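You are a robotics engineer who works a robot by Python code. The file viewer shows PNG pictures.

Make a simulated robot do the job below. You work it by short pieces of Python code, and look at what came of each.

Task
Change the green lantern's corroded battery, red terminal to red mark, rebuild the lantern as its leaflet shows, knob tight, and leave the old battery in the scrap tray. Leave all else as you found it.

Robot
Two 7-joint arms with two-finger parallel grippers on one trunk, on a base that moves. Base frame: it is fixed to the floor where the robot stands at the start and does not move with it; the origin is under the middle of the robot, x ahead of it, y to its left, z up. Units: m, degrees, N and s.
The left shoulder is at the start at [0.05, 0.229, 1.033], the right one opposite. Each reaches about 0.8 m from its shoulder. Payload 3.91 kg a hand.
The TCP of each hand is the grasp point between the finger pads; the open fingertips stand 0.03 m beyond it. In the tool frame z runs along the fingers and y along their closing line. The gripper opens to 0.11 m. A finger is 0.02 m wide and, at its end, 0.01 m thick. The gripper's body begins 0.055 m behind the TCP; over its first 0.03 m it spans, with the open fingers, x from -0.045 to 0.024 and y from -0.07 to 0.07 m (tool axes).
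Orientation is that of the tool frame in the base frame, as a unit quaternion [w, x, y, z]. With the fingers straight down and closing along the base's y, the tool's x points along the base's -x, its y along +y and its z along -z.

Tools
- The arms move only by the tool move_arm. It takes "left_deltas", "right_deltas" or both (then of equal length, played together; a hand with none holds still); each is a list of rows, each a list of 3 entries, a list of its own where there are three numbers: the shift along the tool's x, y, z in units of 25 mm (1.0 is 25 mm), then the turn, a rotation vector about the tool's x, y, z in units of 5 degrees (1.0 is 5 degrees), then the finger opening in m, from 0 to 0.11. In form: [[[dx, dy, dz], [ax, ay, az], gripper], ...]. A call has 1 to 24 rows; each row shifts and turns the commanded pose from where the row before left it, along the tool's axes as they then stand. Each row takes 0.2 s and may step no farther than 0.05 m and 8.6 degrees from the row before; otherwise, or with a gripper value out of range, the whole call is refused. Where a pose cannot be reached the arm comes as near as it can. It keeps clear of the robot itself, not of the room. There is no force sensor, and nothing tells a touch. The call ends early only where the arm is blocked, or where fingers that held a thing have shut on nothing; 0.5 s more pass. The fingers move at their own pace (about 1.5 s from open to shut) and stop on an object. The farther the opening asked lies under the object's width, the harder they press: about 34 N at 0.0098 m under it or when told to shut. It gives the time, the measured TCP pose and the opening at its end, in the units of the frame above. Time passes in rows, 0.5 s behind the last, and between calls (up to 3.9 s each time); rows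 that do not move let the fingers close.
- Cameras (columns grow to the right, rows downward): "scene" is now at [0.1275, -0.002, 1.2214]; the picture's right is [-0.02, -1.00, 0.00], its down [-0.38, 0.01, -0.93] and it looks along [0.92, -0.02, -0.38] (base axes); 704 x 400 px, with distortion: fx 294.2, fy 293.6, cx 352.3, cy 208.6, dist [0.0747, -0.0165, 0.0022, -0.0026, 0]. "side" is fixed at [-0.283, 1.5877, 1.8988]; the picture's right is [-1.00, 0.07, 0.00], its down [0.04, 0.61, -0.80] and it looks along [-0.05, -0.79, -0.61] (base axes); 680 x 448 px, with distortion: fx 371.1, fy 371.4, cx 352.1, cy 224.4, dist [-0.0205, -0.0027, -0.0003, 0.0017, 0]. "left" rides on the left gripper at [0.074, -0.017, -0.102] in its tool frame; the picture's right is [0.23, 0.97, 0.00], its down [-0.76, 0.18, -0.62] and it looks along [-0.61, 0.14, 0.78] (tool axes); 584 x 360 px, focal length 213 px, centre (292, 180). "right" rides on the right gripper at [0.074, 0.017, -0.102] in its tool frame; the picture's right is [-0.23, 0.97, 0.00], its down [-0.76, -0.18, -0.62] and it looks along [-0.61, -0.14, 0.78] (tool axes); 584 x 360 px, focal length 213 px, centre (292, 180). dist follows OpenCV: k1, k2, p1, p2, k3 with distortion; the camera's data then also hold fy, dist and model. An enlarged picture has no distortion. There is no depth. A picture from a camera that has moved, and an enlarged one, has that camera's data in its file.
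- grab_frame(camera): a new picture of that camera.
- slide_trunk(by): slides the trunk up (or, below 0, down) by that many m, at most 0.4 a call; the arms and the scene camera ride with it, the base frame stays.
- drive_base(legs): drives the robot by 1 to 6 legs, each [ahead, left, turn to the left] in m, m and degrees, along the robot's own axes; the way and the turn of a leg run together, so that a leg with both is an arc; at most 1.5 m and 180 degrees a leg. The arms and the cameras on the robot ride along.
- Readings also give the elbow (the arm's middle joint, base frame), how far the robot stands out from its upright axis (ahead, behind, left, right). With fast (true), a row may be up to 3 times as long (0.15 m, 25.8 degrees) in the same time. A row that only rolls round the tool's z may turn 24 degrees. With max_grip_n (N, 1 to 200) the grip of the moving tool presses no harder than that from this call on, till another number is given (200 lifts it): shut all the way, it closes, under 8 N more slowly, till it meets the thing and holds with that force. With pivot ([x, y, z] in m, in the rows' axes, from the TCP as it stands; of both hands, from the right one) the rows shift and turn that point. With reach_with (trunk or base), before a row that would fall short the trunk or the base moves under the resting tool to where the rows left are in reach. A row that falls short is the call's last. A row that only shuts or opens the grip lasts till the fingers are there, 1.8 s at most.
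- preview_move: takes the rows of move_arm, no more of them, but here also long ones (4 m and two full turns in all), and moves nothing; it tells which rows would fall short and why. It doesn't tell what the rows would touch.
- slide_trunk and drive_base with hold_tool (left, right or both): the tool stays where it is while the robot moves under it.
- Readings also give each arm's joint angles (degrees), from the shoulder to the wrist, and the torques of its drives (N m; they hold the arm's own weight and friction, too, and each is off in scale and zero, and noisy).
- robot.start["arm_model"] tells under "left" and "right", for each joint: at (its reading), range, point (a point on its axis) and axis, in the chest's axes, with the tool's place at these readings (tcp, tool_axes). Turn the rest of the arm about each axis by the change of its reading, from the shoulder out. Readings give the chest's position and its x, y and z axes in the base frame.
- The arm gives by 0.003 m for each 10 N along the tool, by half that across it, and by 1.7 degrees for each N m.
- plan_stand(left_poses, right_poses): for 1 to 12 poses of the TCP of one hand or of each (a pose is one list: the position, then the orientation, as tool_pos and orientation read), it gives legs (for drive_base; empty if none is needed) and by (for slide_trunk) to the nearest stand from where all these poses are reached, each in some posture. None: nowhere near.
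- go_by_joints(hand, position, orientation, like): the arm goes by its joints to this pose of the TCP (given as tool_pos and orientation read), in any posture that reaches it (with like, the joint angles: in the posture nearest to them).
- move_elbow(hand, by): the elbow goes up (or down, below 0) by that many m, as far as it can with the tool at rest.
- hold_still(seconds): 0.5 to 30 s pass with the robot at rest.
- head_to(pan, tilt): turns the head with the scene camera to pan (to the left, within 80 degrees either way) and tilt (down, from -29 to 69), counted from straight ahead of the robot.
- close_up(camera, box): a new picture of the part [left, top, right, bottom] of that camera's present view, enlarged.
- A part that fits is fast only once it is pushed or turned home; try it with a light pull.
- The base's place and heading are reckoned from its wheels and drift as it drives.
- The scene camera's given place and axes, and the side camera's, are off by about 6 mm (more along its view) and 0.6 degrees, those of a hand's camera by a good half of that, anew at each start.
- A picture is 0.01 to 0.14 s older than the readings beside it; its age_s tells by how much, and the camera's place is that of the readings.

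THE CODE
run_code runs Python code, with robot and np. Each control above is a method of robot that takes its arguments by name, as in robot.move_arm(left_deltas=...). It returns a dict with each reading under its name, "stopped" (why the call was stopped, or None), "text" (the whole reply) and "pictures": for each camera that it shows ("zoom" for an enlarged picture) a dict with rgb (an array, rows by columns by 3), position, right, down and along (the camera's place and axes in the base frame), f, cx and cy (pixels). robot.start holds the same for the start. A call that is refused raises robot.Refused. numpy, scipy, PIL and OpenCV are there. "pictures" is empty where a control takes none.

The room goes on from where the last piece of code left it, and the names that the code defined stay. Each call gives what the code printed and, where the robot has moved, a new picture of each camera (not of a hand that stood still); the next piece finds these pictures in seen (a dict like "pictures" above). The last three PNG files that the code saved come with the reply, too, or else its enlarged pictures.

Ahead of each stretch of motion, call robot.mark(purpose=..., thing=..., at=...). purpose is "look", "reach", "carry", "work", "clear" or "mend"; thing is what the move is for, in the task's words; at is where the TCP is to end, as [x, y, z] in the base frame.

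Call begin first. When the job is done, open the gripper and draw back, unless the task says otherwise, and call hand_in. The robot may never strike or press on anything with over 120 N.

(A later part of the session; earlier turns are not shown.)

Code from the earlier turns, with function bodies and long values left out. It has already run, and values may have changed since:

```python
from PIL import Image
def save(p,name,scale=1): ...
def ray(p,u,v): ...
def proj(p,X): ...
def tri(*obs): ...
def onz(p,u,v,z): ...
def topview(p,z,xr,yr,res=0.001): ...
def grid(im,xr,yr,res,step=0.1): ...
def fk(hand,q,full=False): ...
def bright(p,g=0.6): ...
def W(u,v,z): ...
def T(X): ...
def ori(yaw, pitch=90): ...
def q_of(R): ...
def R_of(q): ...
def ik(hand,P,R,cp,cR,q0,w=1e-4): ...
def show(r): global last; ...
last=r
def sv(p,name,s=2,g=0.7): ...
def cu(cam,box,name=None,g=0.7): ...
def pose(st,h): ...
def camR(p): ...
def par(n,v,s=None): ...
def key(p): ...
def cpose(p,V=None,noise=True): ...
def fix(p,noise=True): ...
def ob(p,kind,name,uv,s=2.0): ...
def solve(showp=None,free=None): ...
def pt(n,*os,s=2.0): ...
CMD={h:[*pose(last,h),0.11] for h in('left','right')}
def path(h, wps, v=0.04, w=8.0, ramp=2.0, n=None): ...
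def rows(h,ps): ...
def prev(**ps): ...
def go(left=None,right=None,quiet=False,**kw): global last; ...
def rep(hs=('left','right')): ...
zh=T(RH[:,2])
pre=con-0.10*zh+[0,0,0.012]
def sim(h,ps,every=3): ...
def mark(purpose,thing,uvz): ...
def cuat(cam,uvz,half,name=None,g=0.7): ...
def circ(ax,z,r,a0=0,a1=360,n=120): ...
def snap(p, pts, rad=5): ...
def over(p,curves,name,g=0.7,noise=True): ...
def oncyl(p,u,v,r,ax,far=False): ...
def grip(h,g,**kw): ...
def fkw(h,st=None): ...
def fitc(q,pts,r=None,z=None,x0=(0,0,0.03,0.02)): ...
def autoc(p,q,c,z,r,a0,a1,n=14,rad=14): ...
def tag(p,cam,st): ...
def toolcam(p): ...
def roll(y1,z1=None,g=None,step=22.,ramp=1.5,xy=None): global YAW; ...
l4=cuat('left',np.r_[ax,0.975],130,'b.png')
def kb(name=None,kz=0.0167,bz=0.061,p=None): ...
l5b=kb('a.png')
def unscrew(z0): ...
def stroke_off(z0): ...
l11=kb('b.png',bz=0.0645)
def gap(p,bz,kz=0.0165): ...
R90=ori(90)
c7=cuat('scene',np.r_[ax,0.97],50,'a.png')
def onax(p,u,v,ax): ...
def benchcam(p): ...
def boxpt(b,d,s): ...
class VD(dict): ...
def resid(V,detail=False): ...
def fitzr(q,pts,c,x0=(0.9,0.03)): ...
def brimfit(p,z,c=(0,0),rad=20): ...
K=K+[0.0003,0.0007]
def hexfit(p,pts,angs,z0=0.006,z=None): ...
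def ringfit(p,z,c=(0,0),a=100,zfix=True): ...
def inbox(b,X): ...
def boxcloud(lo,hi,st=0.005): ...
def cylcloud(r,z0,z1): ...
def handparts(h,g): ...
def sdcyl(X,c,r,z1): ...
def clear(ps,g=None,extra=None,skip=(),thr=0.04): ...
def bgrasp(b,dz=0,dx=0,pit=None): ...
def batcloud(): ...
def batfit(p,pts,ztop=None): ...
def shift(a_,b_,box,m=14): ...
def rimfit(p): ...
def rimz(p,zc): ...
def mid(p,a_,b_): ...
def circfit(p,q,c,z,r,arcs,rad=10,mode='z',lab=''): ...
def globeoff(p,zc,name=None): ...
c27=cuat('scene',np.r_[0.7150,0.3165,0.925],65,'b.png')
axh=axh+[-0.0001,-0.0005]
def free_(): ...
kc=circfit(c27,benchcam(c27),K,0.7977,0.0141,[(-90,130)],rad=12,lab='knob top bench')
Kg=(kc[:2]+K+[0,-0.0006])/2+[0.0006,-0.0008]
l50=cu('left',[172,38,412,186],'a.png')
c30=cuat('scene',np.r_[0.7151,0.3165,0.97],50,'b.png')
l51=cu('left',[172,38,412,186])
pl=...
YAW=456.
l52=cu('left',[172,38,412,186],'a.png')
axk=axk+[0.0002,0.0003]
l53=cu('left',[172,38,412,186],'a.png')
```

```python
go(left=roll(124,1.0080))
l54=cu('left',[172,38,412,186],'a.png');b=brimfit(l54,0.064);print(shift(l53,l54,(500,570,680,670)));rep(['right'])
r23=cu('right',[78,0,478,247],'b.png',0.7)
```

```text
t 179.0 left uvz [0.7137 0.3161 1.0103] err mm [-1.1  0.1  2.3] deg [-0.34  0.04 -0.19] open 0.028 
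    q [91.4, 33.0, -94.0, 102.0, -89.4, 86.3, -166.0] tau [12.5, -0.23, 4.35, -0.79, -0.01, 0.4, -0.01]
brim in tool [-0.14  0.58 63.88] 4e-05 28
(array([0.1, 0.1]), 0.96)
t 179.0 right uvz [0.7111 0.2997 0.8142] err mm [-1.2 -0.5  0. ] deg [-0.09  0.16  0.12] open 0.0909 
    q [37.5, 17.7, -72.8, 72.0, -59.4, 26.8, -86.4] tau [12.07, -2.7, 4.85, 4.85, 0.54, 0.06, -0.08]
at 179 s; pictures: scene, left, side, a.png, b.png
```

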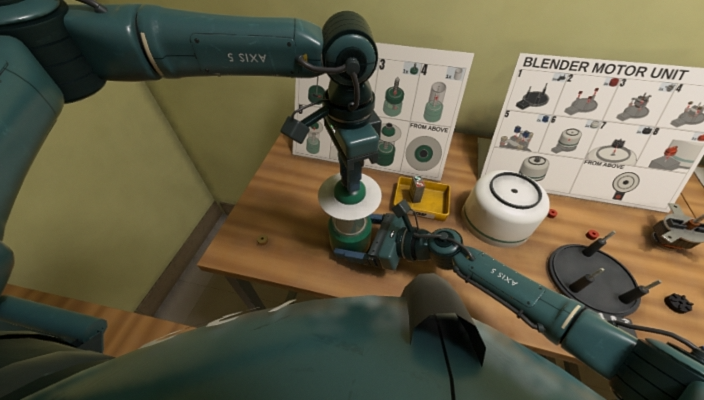

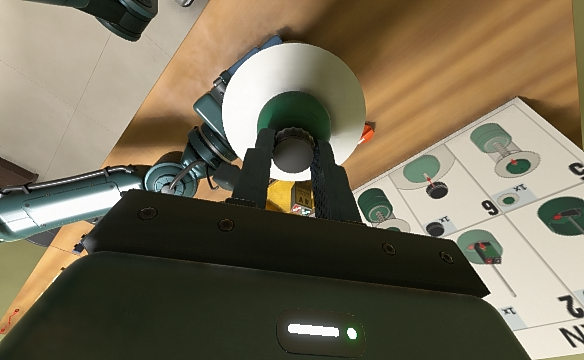

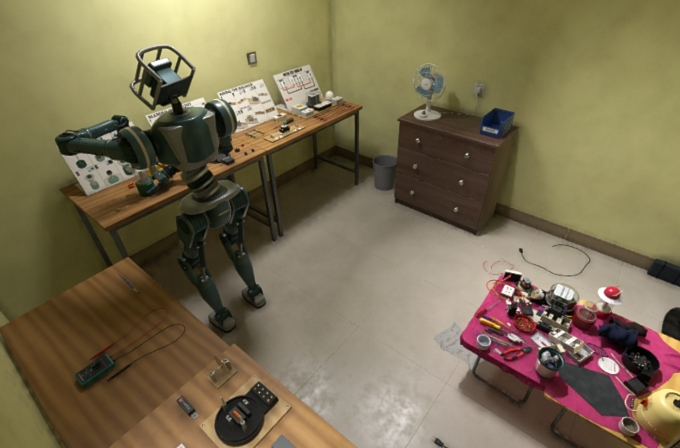

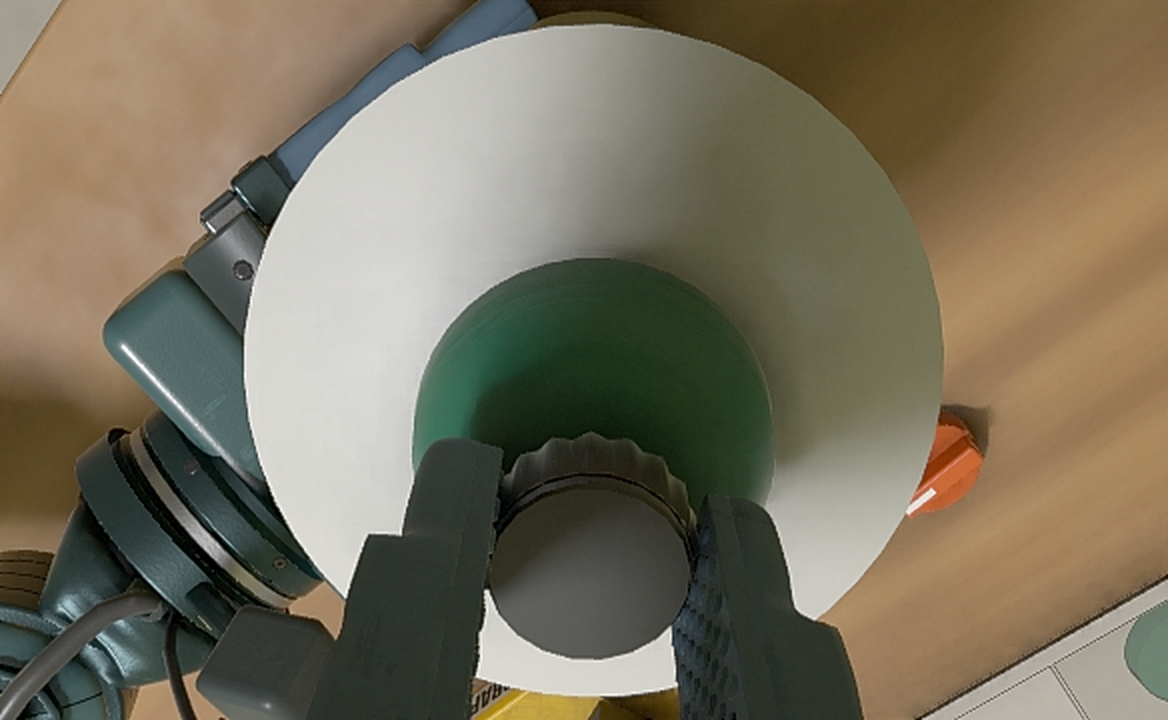

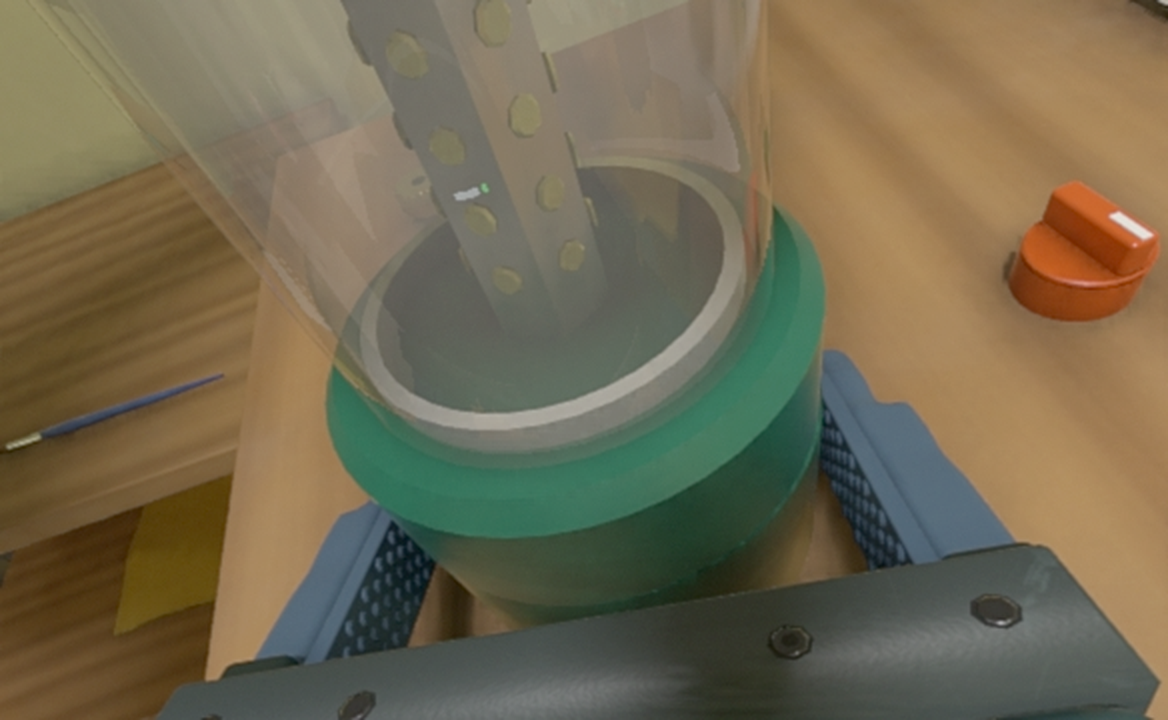

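```python
def rewind(z0):
    go(left=[(W(*axk,z0),CMD['left'][1],0.039)]*2,quiet=True)
    go(left=roll(456,z0),quiet=True)
    grip('left',0.0,quiet=True)
def kstate(bz,name=None):
    p=cu('left',[172,38,412,186],name);b=brimfit(p,bz);return p,b
z0=1.0093
for i in range(3):
    mark('work','knob',np.r_[axk,z0-0.001])
    rewind(z0);pa_,ba_=kstate(z0-0.9457)
    go(left=roll(124,z0-0.0013));pb_,bb_=kstate(z0-0.9467,'a.png')
    print('stroke',i+2,'advance mm',round((ba_[2]-bb_[2])*1e3,2),'slip',shift(pa_,pb_,(510,430,680,500)));gap(pb_,z0-0.9467)
    z0-=0.00092
    if abs(last['left_joint torques'][6])>0.25: break
rep(['right'])
```

```text
brim in tool [-0.42  0.12 62.92] 5e-05 27
t 187.8 left uvz [0.714  0.3163 1.0088] err mm [-0.8  0.3  0.8] deg [ 0.1  -0.13 -0.19] open 0.028 
    q [90.3, 32.8, -93.3, 102.0, -90.6, 86.9, -165.7] tau [12.74, -0.03, 5.93, -0.36, -0.02, -0.01, 0.02]
brim in tool [-0.38  0.35 62.02] 4e-05 28
stroke 2 advance mm 0.9 slip (array([-0.1,  0.1]), 0.87)
brim [-0.4606  0.3292 62.1249] knob z 15.91 gap 46.22
brim in tool [-0.25  0.06 62.43] 3e-05 27
t 196.6 left uvz [0.7143 0.3167 1.0074] err mm [-0.5  0.7  0.3] deg [ 0.2  -0.26 -0.19] open 0.0286 
    q [90.7, 32.8, -93.9, 102.0, -90.3, 86.5, -165.5] tau [12.79, -0.05, 5.77, -0.27, -0.04, 0.0, -0.03]
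brim in tool [-0.38  0.31 61.26] 4e-05 27
stroke 3 advance mm 1.17 slip (array([0.1, 0.1]), 0.86)
brim [-0.4735  0.288  61.3554] knob z 16.04 gap 45.31
brim in tool [-0.17  0.15 60.86] 5e-05 27
t 205.5 left uvz [0.7138 0.3166 1.0063] err mm [-1.   0.6  0.1] deg [ 0.01  0.11 -0.11] open 0.0288 
    q [91.1, 32.7, -94.4, 101.8, -89.9, 86.1, -165.8] tau [12.81, -0.2, 5.85, -0.45, -0.16, 0.08, 0.01]
brim in tool [-0.2   0.38 59.86] 5e-05 28
stroke 4 advance mm 1.0 slip (array([0.1, 0.1]), 0.87)
brim [-0.2769  0.4013 59.9688] knob z 15.72 gap 44.25
t 205.5 right uvz [0.7114 0.2997 0.8142] err mm [-0.9 -0.5  0. ] deg [-0.02  0.09 -0.05] open 0.0909 
    q [37.5, 17.7, -72.7, 71.9, -59.4, 26.8, -86.5] tau [12.14, -2.26, 4.13, 5.7, 0.42, 0.12, -0.01]
at 205 s; pictures: scene, left, side, a.png
```

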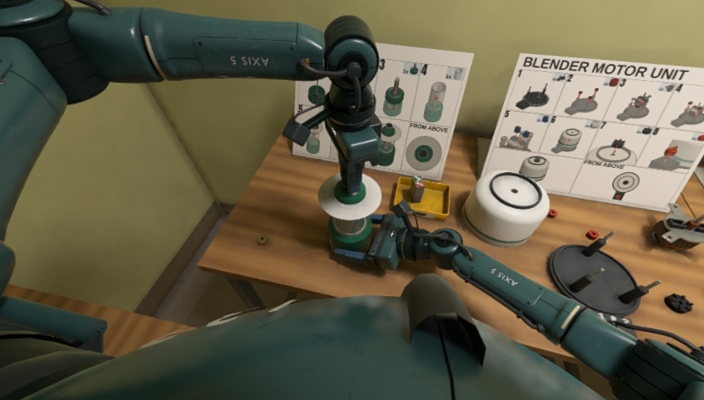

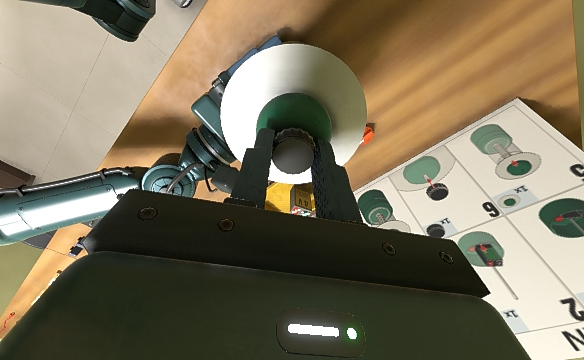

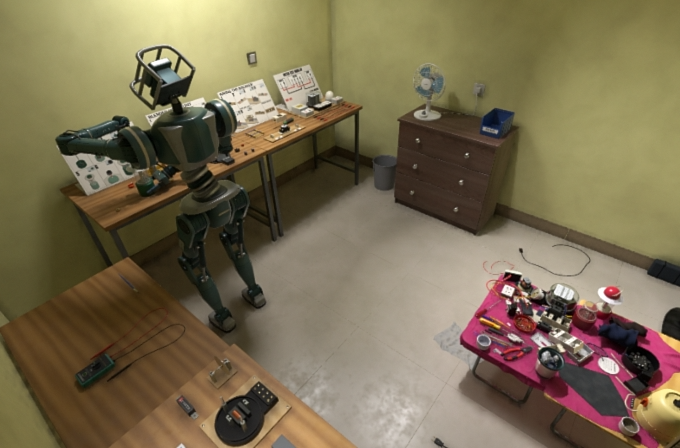

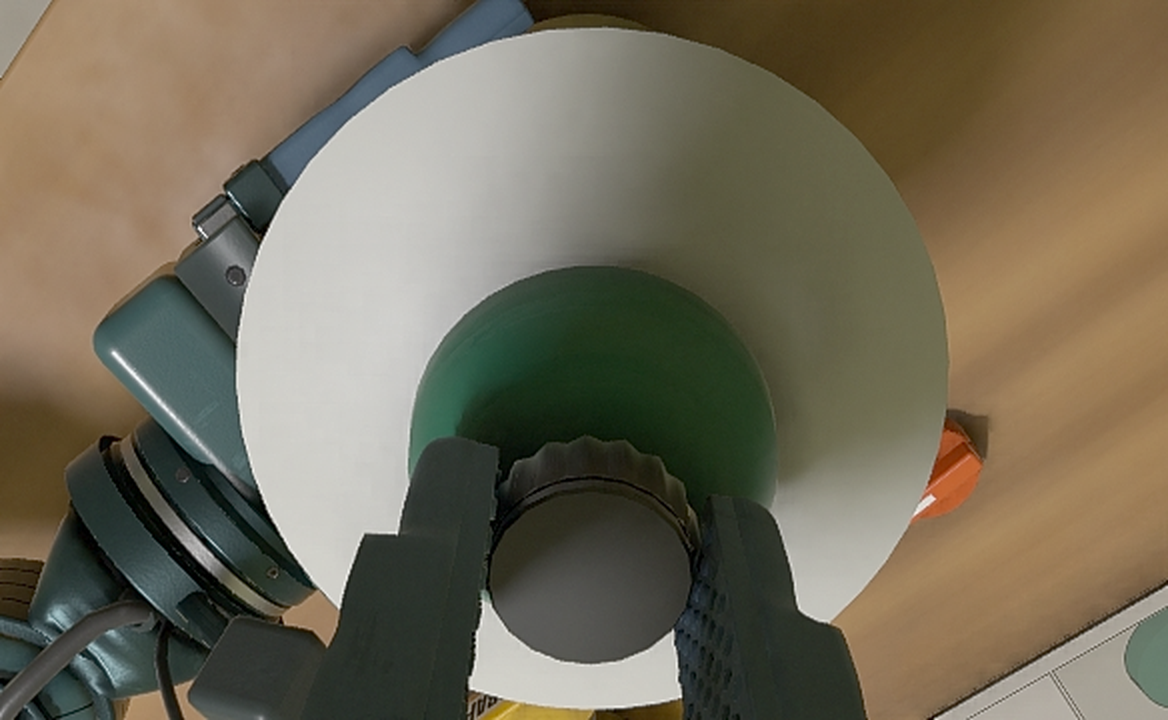

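```python
mark('work','knob',np.r_[axk,z0-0.001])
go(left=[(W(*axk,z0),CMD['left'][1],0.039)]*2,quiet=True)
go(left=roll(456,z0),quiet=True)
grip('left',0.0,max_grip_n=20)
pk0,bk0=kstate(z0-0.9457,'c.png');rk0=cu('right',[78,0,478,247])
zz=z0;LOG=[]
while YAW>150:
    zz-=0.00012
    go(left=roll(YAW-36,zz,step=24,ramp=0.5),quiet=True)
    p=cu('left',[172,38,412,186],'a.png');sl=shift(pk0,p,(520,432,670,490),m=8)
    t7=last['left_joint torques'][6];LOG.append((YAW,t7,p));print(YAW,'tau7',t7,'q7',last['left_joint angles'][6],'open',last['left_opening'],'slip',sl)
    if t7<-0.15 or abs(sl[0][0])>3: break
brimfit(p,0.059);rep()
rk1=cu('right',[78,0,478,247],'b.png')
```

```text
t 210.9 left uvz [0.7146 0.3164 1.0052] err mm [-0.2  0.4 -1.3] deg [0.04 0.11 0.  ] open 0.0286 
    q [91.3, 32.7, -94.9, 101.8, -89.8, 85.7, 166.3] tau [14.26, 0.02, 6.51, -0.68, -0.08, 0.0, 0.02]
brim in tool [-0.12  0.1  59.46] 3e-05 27
420 tau7 0.07 q7 130.3 open 0.0286 slip (array([0.1, 0.1]), 0.74)
384 tau7 0.03 q7 94.5 open 0.0286 slip (array([0.1, 0.1]), 0.58)
348 tau7 -0.02 q7 58.5 open 0.0286 slip (array([ 0.3, -0.1]), 0.35)
312 tau7 -0.27 q7 22.7 open 0.0286 slip (array([-0.1,  0.1]), 0.2)
brim in tool [-0.82 -0.49 59.07] 6e-05 28
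t 214.2 left uvz [0.7144 0.3167 1.0049] err mm [-0.4  0.7 -1.2] deg [-0.23 -0.1   0.49] open 0.0286 
    q [90.5, 32.9, -94.0, 101.9, -90.3, 86.1, 22.7] tau [13.82, 0.37, 6.51, -0.09, -0.11, 0.32, -0.27]
t 214.2 right uvz [0.7111 0.2997 0.8143] err mm [-1.2 -0.5  0.1] deg [-0.17  0.14 -0.21] open 0.0909 
    q [37.5, 17.8, -73.0, 72.1, -59.6, 26.3, -86.1] tau [12.32, -1.57, 4.07, 4.77, 0.29, 0.02, -0.08]
at 214 s; pictures: scene, left, side, c.png, a.png, b.png
```

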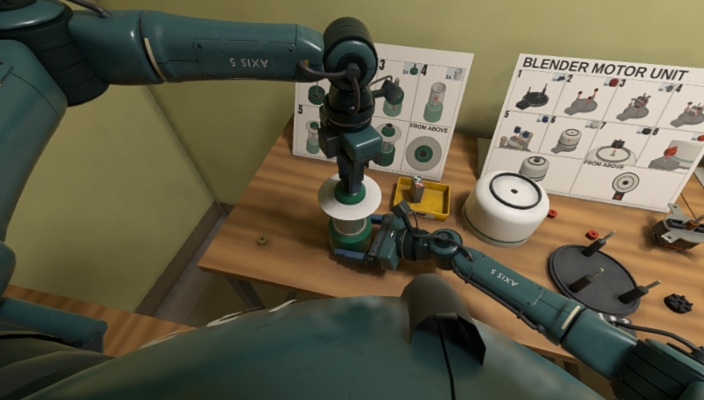

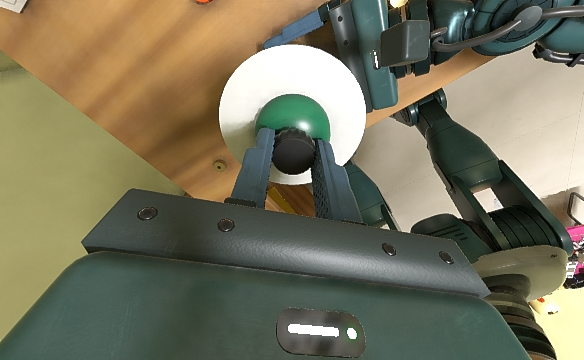

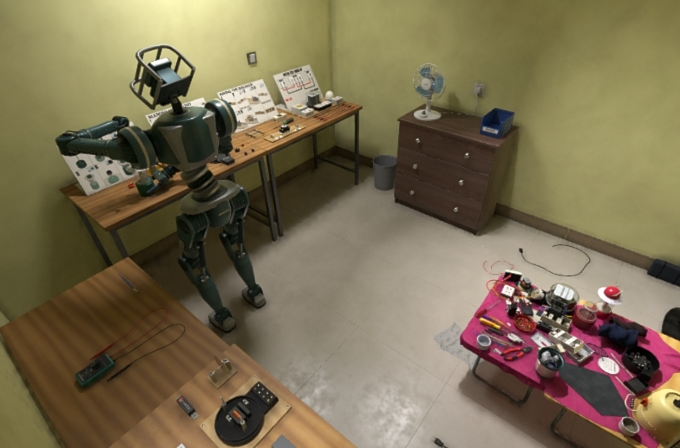

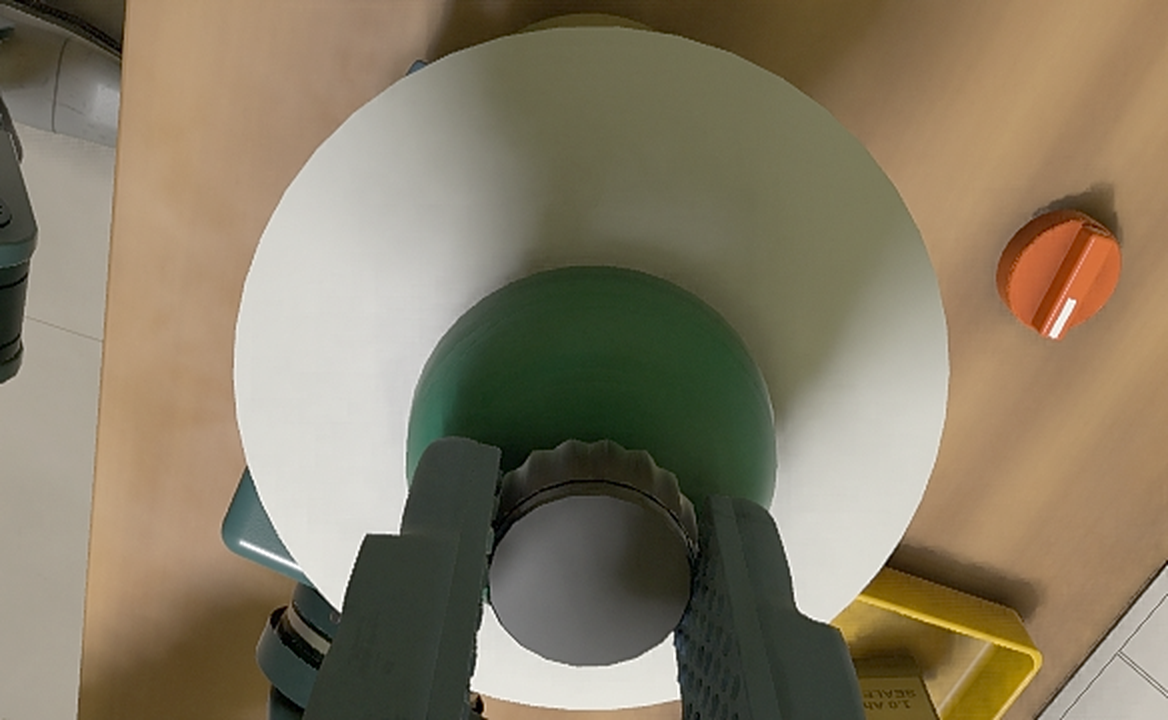

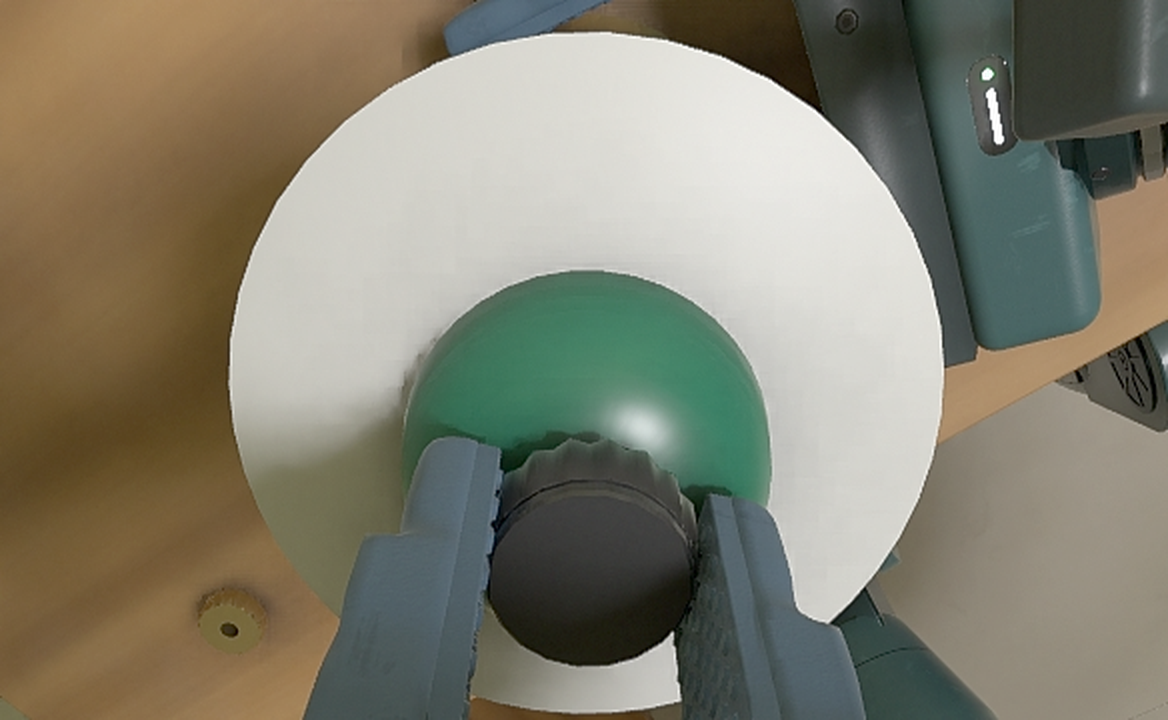

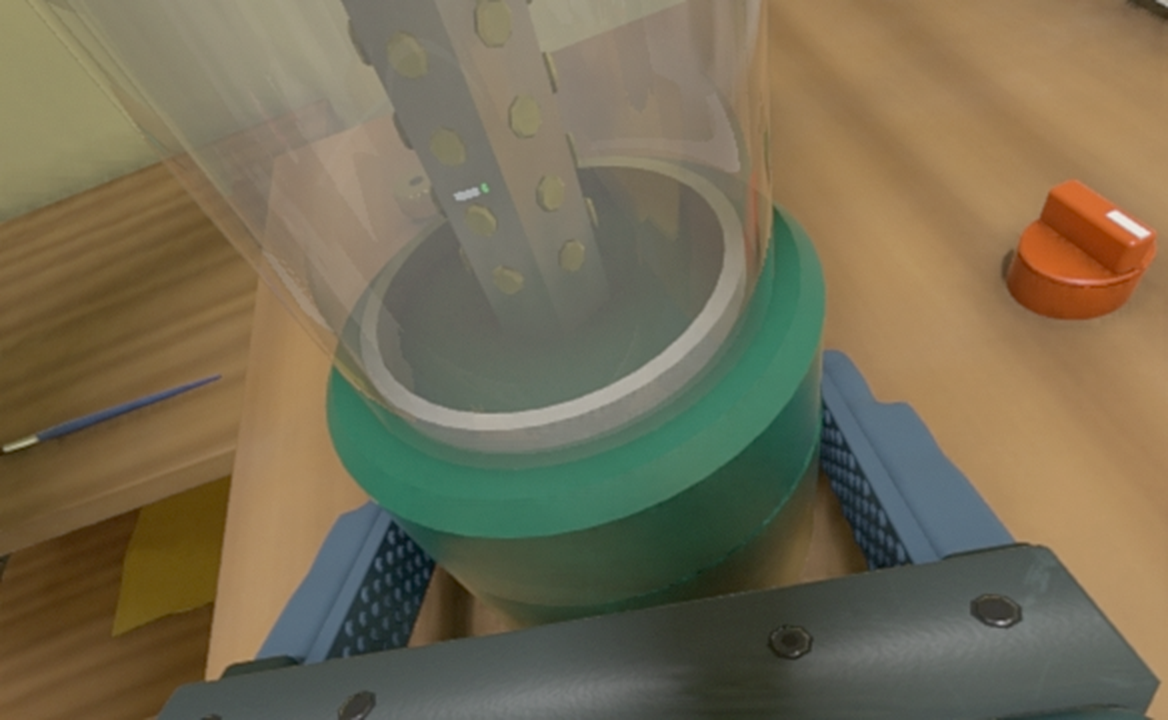

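```python
pprev=cu('left',[262,115,326,180]);ims=[pprev]
for i in range(5):
    go(left=roll(YAW-8,zz,step=24,ramp=0.5),quiet=True)
    p=cu('left',[262,115,326,180]);ims.append(p);sl=shift(pprev,p,(480,140,700,240),m=25);pprev=p
    t7=last['left_joint torques'][6];print(YAW,'tau7',t7,'q7',last['left_joint angles'][6],'open',last['left_opening'],'slip',sl,'right tau',last['right_joint torques'])
    if t7<-0.6 or abs(sl[0][0])>12: break
Image.fromarray(np.concatenate([bright(p,.55)[40:200,140:440] for p in ims],0)).resize((900,480*len(ims)),Image.LANCZOS).save('a.png')
rk2=cu('right',[78,0,478,247],'b.png');rep()
```

```text
304 tau7 -0.36 q7 14.9 open 0.0286 slip (array([-0.1, -0.1]), 0.99) right tau [12.03, -1.56, 4.31, 5.0, 0.27, -0.16, -0.03]
296 tau7 -0.33 q7 6.9 open 0.0287 slip (array([-10.9,  -7.1]), 0.91) right tau [12.46, -1.6, 4.38, 5.23, 0.24, -0.07, -0.06]
288 tau7 -0.26 q7 -1.3 open 0.0292 slip (array([-14.9,  -4.3]), 0.8) right tau [12.55, -2.1, 4.45, 4.83, 0.29, -0.03, -0.11]
t 215.7 left uvz [0.7143 0.3166 1.0049] err mm [-0.5  0.6 -1.2] deg [-0.22  0.06  0.33] open 0.0292 
    q [90.3, 32.9, -93.7, 101.9, -90.4, 86.3, -1.3] tau [13.95, -0.21, 6.73, -0.18, -0.08, 0.05, -0.26]
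t 215.7 right uvz [0.711  0.2996 0.8142] err mm [-1.2 -0.6  0. ] deg [-0.14  0.2  -0.3 ] open 0.0909 
    q [37.3, 17.8, -72.7, 72.1, -59.5, 26.3, -86.3] tau [12.55, -2.1, 4.45, 4.83, 0.29, -0.03, -0.11]
at 216 s; pictures: scene, left, side, a.png, b.png
```

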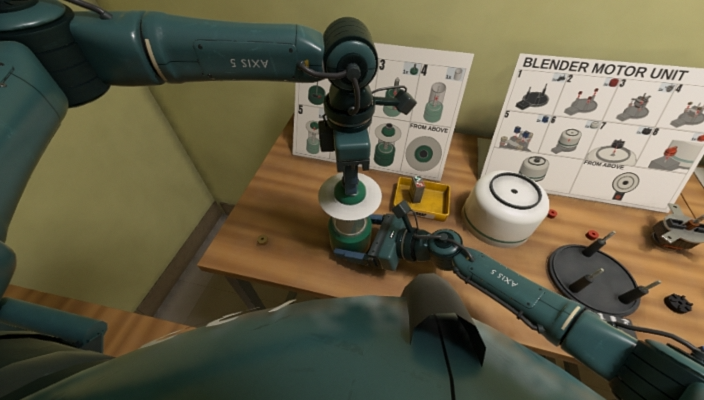

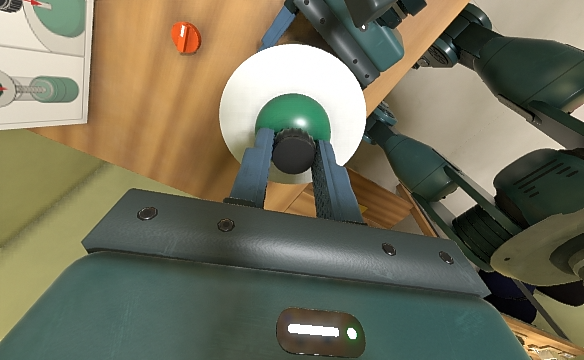

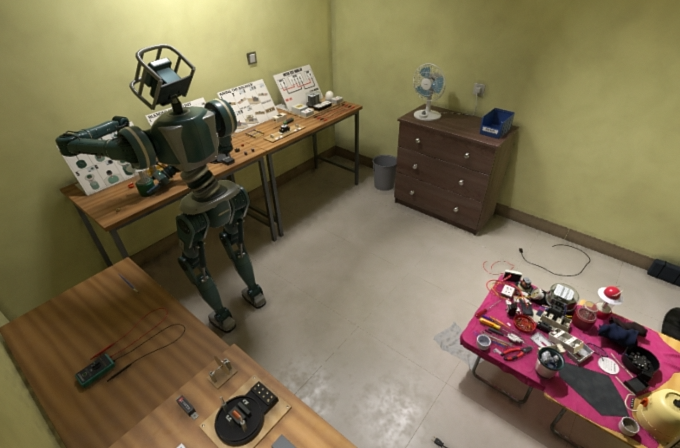

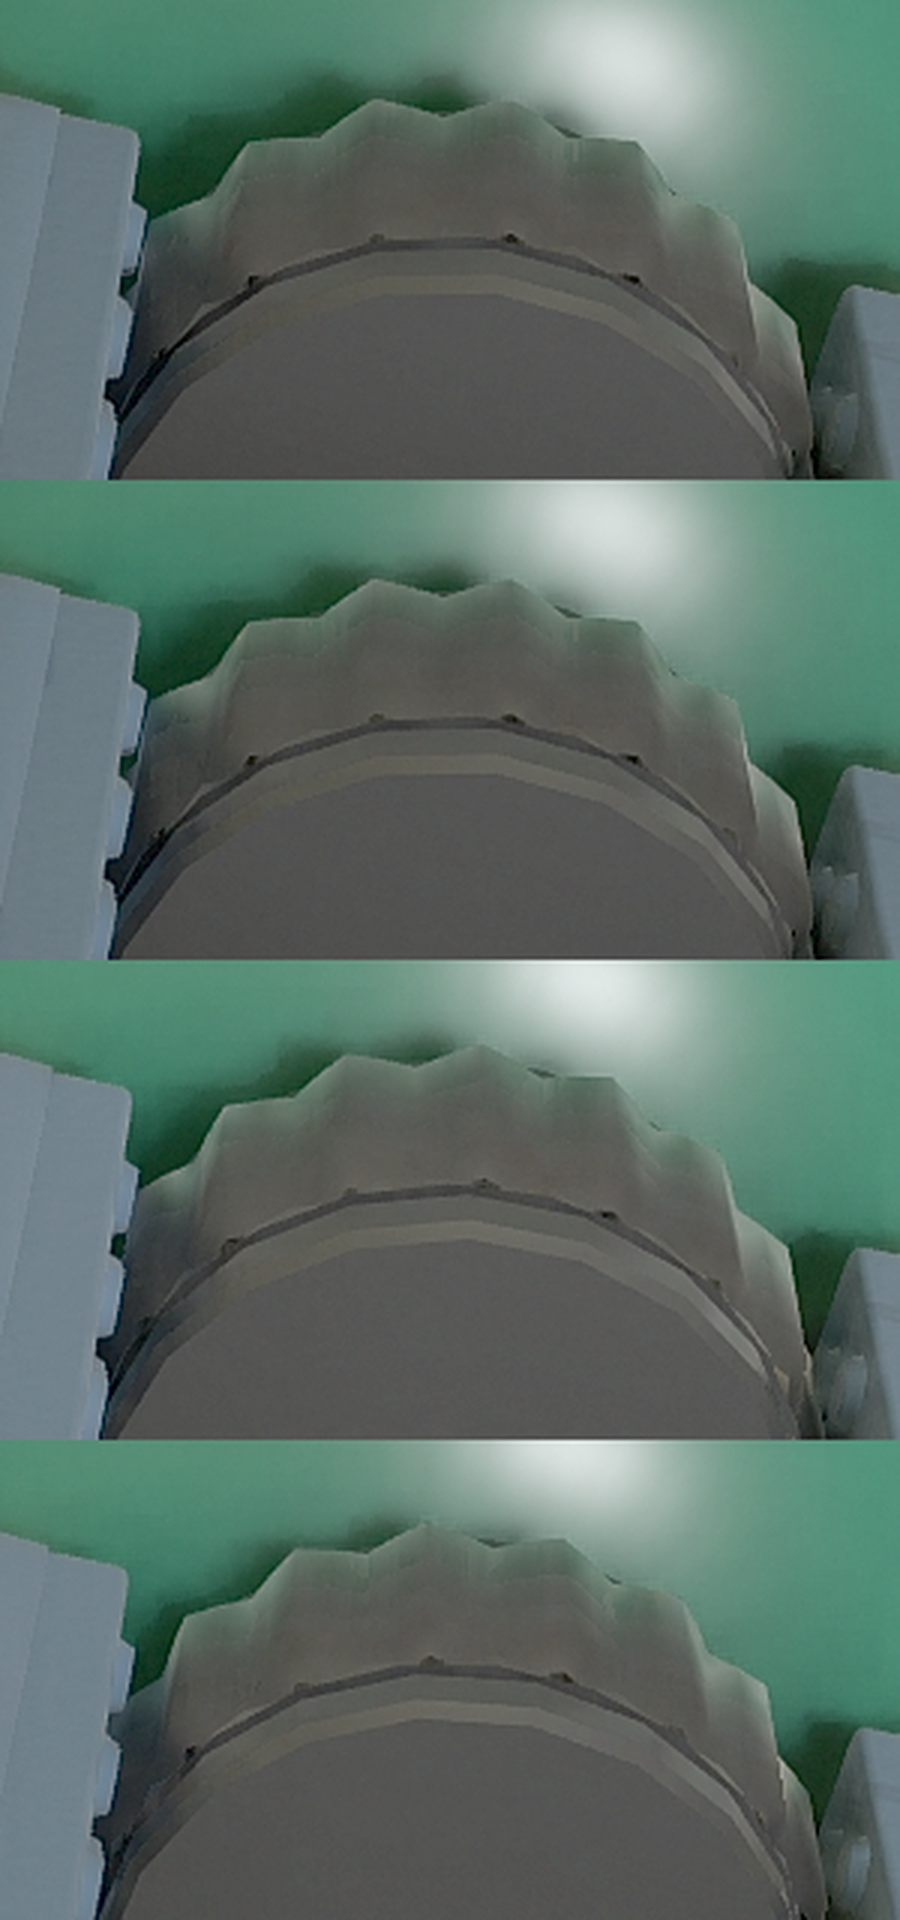

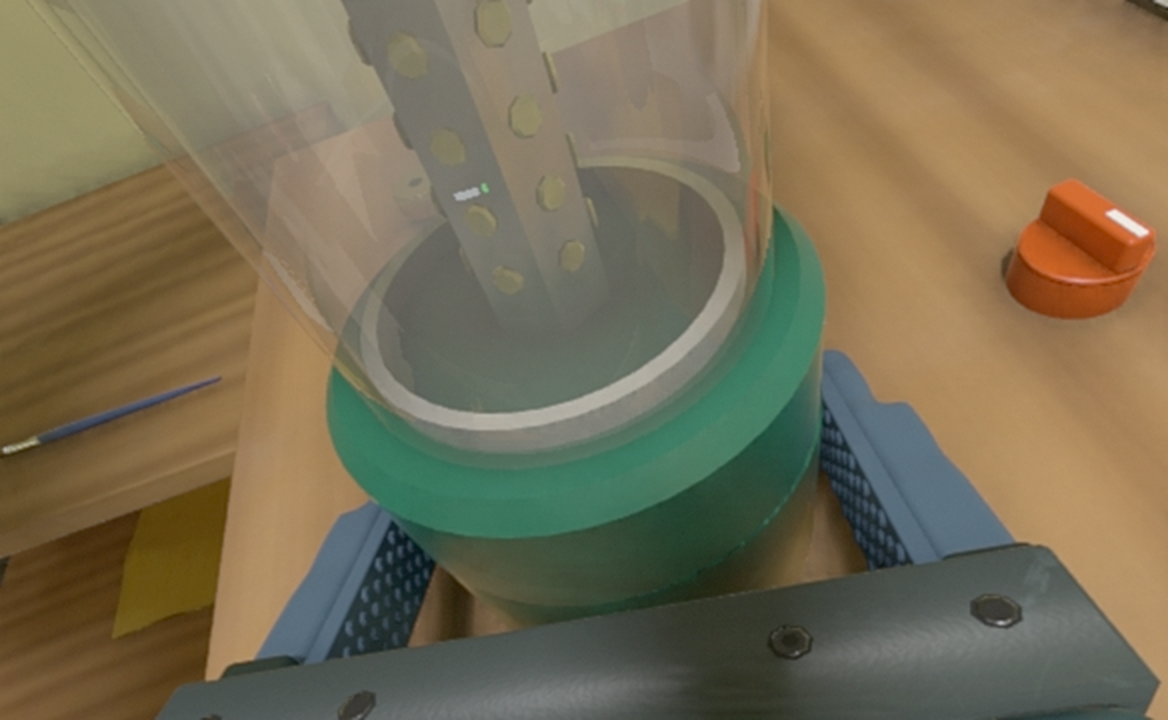

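```python
grip('left',0.0,max_grip_n=200)
pprev=cu('left',[262,115,326,180]);ims=[pprev]
for i in range(4):
    go(left=roll(YAW-7,zz,step=24,ramp=0.5),quiet=True)
    p=cu('left',[262,115,326,180]);ims.append(p);sl=shift(pprev,p,(480,130,700,240),m=25);pprev=p
    t7=last['left_joint torques'][6];print(YAW,'tau7',t7,'q7',last['left_joint angles'][6],'open',last['left_opening'],'slip',sl)
    if t7<-0.55 or abs(sl[0][0])>9: break
Image.fromarray(np.concatenate([bright(p,.55)[40:200,140:440] for p in ims],0)).resize((600,320*len(ims)),Image.LANCZOS).save('a.png')
rk3=cu('right',[78,0,478,247],'b.png');rep()
```

```text
t 216.1 left uvz [0.7143 0.3166 1.0049] err mm [-0.5  0.6 -1.2] deg [-0.14 -0.08  0.33] open 0.0288 
    q [90.3, 32.9, -93.7, 101.9, -90.5, 86.3, -1.4] tau [14.34, -0.24, 6.46, 0.0, 0.02, 0.02, -0.28]
281 tau7 -0.3 q7 -8.3 open 0.029 slip (array([-13.5,  -2.7]), 0.88)
t 216.8 left uvz [0.7144 0.3167 1.0049] err mm [-0.4  0.7 -1.2] deg [-0.11  0.04  0.49] open 0.029 
    q [90.2, 32.9, -93.6, 101.9, -90.5, 86.4, -8.3] tau [13.79, -0.35, 6.6, -0.21, -0.04, 0.05, -0.3]
t 216.8 right uvz [0.7111 0.2996 0.8142] err mm [-1.2 -0.6  0. ] deg [-0.11  0.26 -0.39] open 0.0909 
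    q [37.3, 17.8, -72.7, 72.1, -59.5, 26.3, -86.3] tau [12.49, -2.3, 4.65, 4.86, 0.3, -0.02, -0.14]
at 217 s; pictures: scene, left, side, a.png, b.png
```

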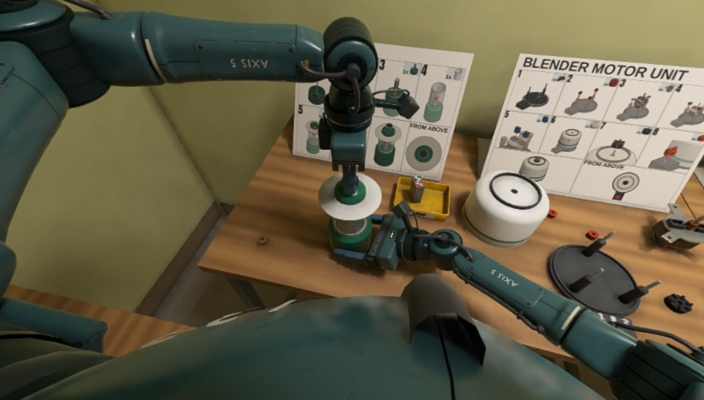

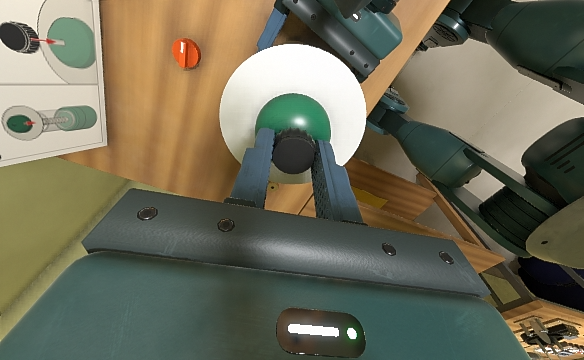

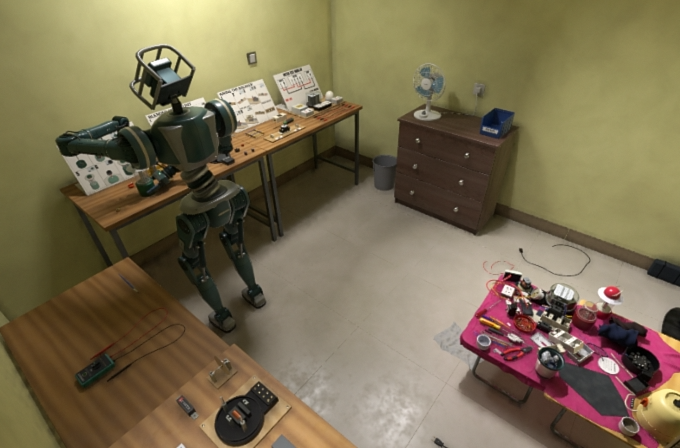

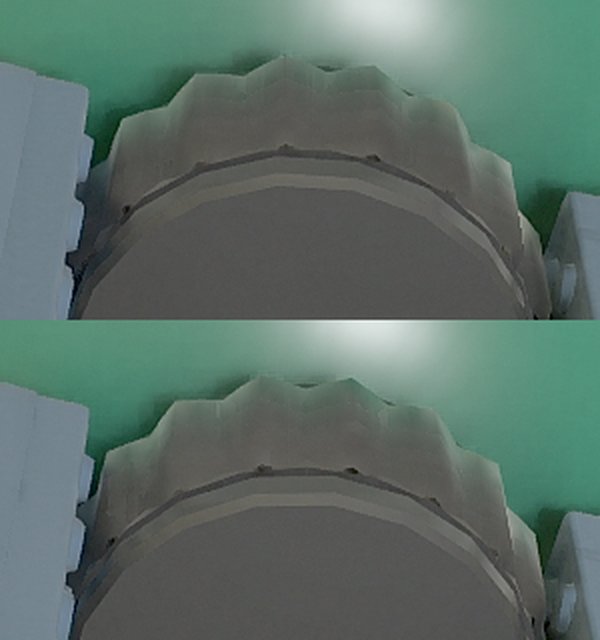

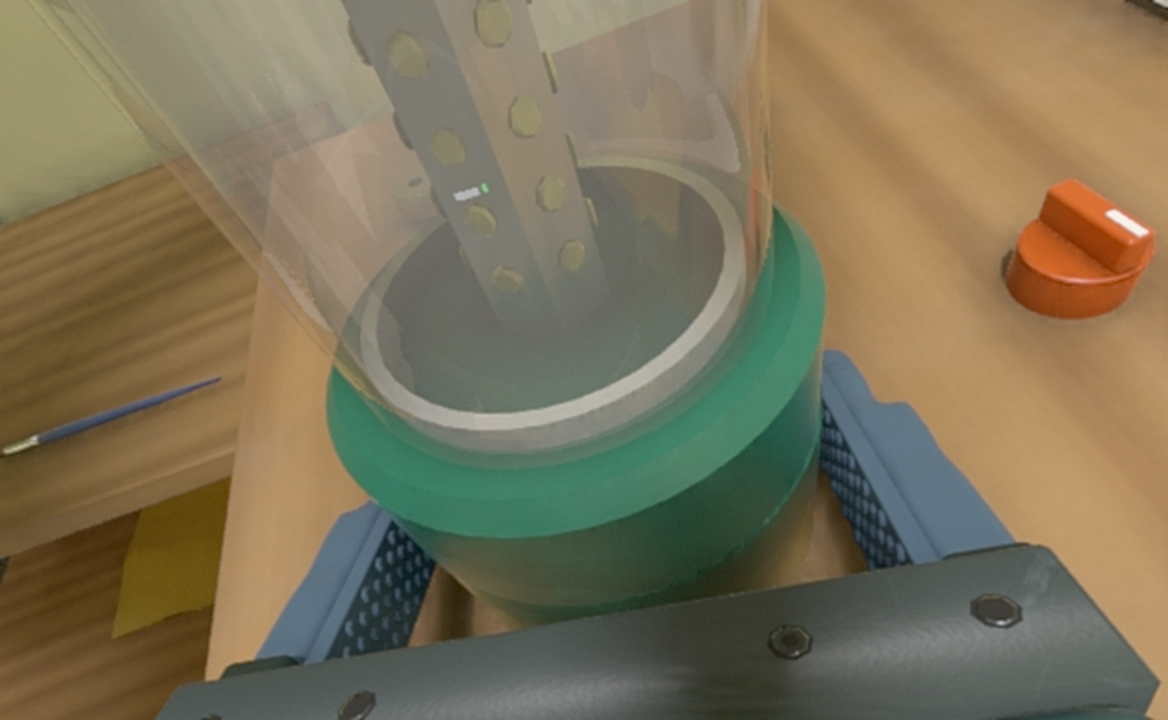

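```python
print(CMD)
print(pre, zh, zz, YAW, axk)
rep()
s=robot.grab_frame(camera='scene')
```

```text
{'left': [array([ 0.7426, -0.2435,  1.0061]), array([[-0.515 , -0.8572, -0.    ],
       [-0.8572,  0.515 , -0.    ],
       [ 0.    , -0.    , -1.    ]]), 0.0], 'right': [array([ 0.7302, -0.2535,  0.8142]), array([[ 0.2695,  0.6157,  0.7405],
       [ 0.2106, -0.788 ,  0.5785],
       [ 0.9397,  0.    , -0.342 ]]), 0.0]}
[0.7003 0.2238 0.8552] [ 0.1632  0.9254 -0.342 ] 1.0060600000000004 281 [0.7148 0.316 ]
t 216.8 left uvz [0.7144 0.3167 1.0049] err mm [-0.4  0.7 -1.2] deg [-0.11  0.04  0.49] open 0.029 
    q [90.2, 32.9, -93.6, 101.9, -90.5, 86.4, -8.3] tau [13.79, -0.35, 6.6, -0.21, -0.04, 0.05, -0.3]
t 216.8 right uvz [0.7111 0.2996 0.8142] err mm [-1.2 -0.6  0. ] deg [-0.11  0.26 -0.39] open 0.0909 
    q [37.3, 17.8, -72.7, 72.1, -59.5, 26.3, -86.3] tau [12.49, -2.3, 4.65, 4.86, 0.3, -0.02, -0.14]
at 217 s; pictures: none, as the robot has not moved
```

```python
sv={h:list(CMD[h]) for h in CMD}
CMD['left'][2]=0.05; CMD['right'][2]=0.11
pl=path('left',[((axk[0],axk[1],zz+0.05),None,None,0.025,0.02),((0.66,0.39,1.10),None,None,0,0.03)])
pr=path('right',[(tuple(pre),None,None,0.02,0.02),((0.675,0.15,0.92),None,None,0,0.03)])
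print(len(pl),len(pr))
CMD.update(sv)
prev(left=pl,right=pr)
for p in pr: print(np.round(T(p[0]),3))
```

```text
8 10
Traceback (most recent call last):
  File "code84", line 7, in <module>
    prev(left=pl,right=pr)
    ~~~~^^^^^^^^^^^^^^^^^^
  File "code16", line 34, in prev
    print(robot.preview_move(**kw)['text'])
          ~~~~~~~~~~~~~~~~~~^^^^^^
Refused: give rows for one hand, or as many for the one as for the other
at 217 s; pictures: none, as the robot has not moved
```

```python
print(CMD['left'][2],CMD['right'][2])
sv={h:list(CMD[h]) for h in CMD}
CMD['left']=[sv['left'][0],sv['left'][1],0.05]; CMD['right']=[sv['right'][0],sv['right'][1],0.11]
pl=path('left',[((axk[0],axk[1],zz+0.05),None,None,0.025,0.02),((0.66,0.39,1.10),None,None,0,0.03)],n=10)
pr=path('right',[(tuple(pre),None,None,0.02,0.02),((0.675,0.15,0.92),None,None,0,0.03)],n=10)
CMD.update(sv)
prev(left=pl,right=pr)
for p,q in zip(pl,pr): print(np.round(T(p[0]),3),np.round(T(q[0]),3))
```

```text
0.0 0.0
every row is in reach
[0.715 0.316 1.01 ] [0.712 0.296 0.816]
[0.715 0.316 1.021] [0.71  0.283 0.823]
[0.715 0.316 1.036] [0.707 0.266 0.832]
[0.713 0.319 1.049] [0.704 0.249 0.841]
[0.707 0.327 1.061] [0.701 0.232 0.851]
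[0.696 0.342 1.071] [0.697 0.213 0.864]
[0.684 0.358 1.081] [0.69  0.192 0.883]
[0.672 0.374 1.09 ] [0.682 0.171 0.901]
[0.663 0.386 1.098] [0.677 0.155 0.915]
[0.66 0.39 1.1 ] [0.675 0.15  0.92 ]
at 217 s; pictures: scene, side
```

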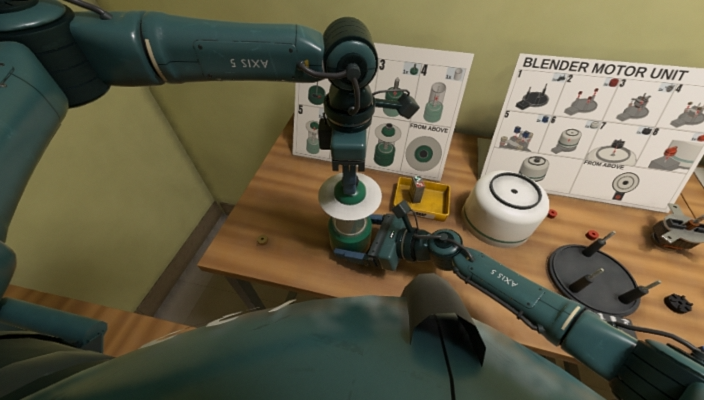

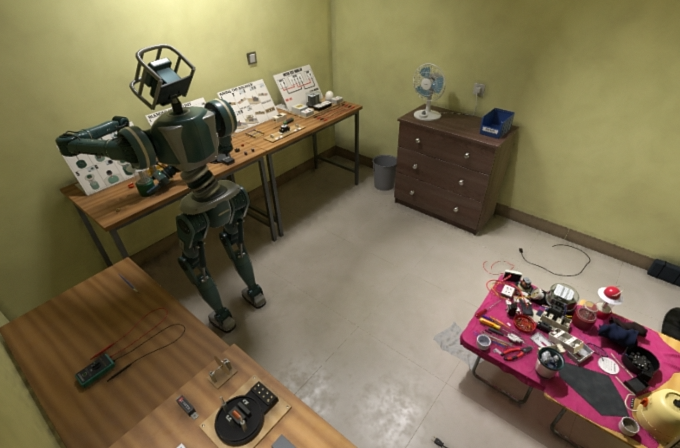

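```python
mark('clear','green lantern and its knob',(0.66,0.39,1.10))
go(left=[(CMD['left'][0],CMD['left'][1],0.05)],right=[(CMD['right'][0],CMD['right'][1],0.11)])
print(last['text'][:900])
keys=[k for k in last if 'open' in k or 'grip' in k]
print(keys,[last[k] for k in keys])
```

```text
t 217.5 left uvz [0.7143 0.3166 1.0048] err mm [-0.5  0.6 -1.3] deg [-0.14 -0.07 -0.33] open 0.0497 
    q [90.2, 32.9, -93.6, 101.9, -90.5, 86.4, -8.8] tau [14.31, -0.14, 6.41, -0.54, -0.01, 0.03, 0.01]
t 217.5 right uvz [0.7115 0.2995 0.8143] err mm [-0.7 -0.7  0.1] deg [0.1  0.17 0.19] open 0.1102 
    q [37.4, 17.6, -72.5, 71.7, -59.3, 27.1, -86.8] tau [12.22, -2.87, 4.23, 4.76, 0.45, 0.12, -0.02]
time: 217.5
left_tool_pos: [0.7427, -0.2427, 1.0048]
left_orientation: [-0.001, -0.49, 0.872, -0.001]
left_opening: 0.0497
left_joint angles: [90.2, 32.9, -93.6, 101.9, -90.5, 86.4, -8.8]
left_joint torques: [14.31, -0.14, 6.41, -0.54, -0.01, 0.03, 0.01]
left_elbow: [0.8412, 0.0435, 1.2135]
right_tool_pos: [0.7292, -0.2535, 0.8143]
right_orientation: [-0.189, 0.774, 0.267, 0.542]
right_opening: 0.1102
right_joint angles: [37.4, 17.6, -72.5, 71.7, -59.3, 27.1, -86.8]
right_joint torques: [12.22, -2.87, 4.23, 4.76, 0.45, 0.12, -0.02]
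right_elbow: [0.308, -0.3997, 0.9752]
left joints allow a turn about the tool's z of: [160.0, -180.0]
right joints allow a turn about the tool's z of: [340.0, -90.0]
trunk travel left (down, up): [-0.433, 0.07]
robot x, y, heading: [0.3473, -0.0143, -43.3]
stands out: [0.515, 0.295, 0.44, 0.376]
chest position: [0.3441, -0.0144, 1.2131]
chest axes: [[0.728, -0
['left_opening', 'right_opening'] [0.0497, 0.1102]
at 218 s; pictures: scene, right, left, side
```

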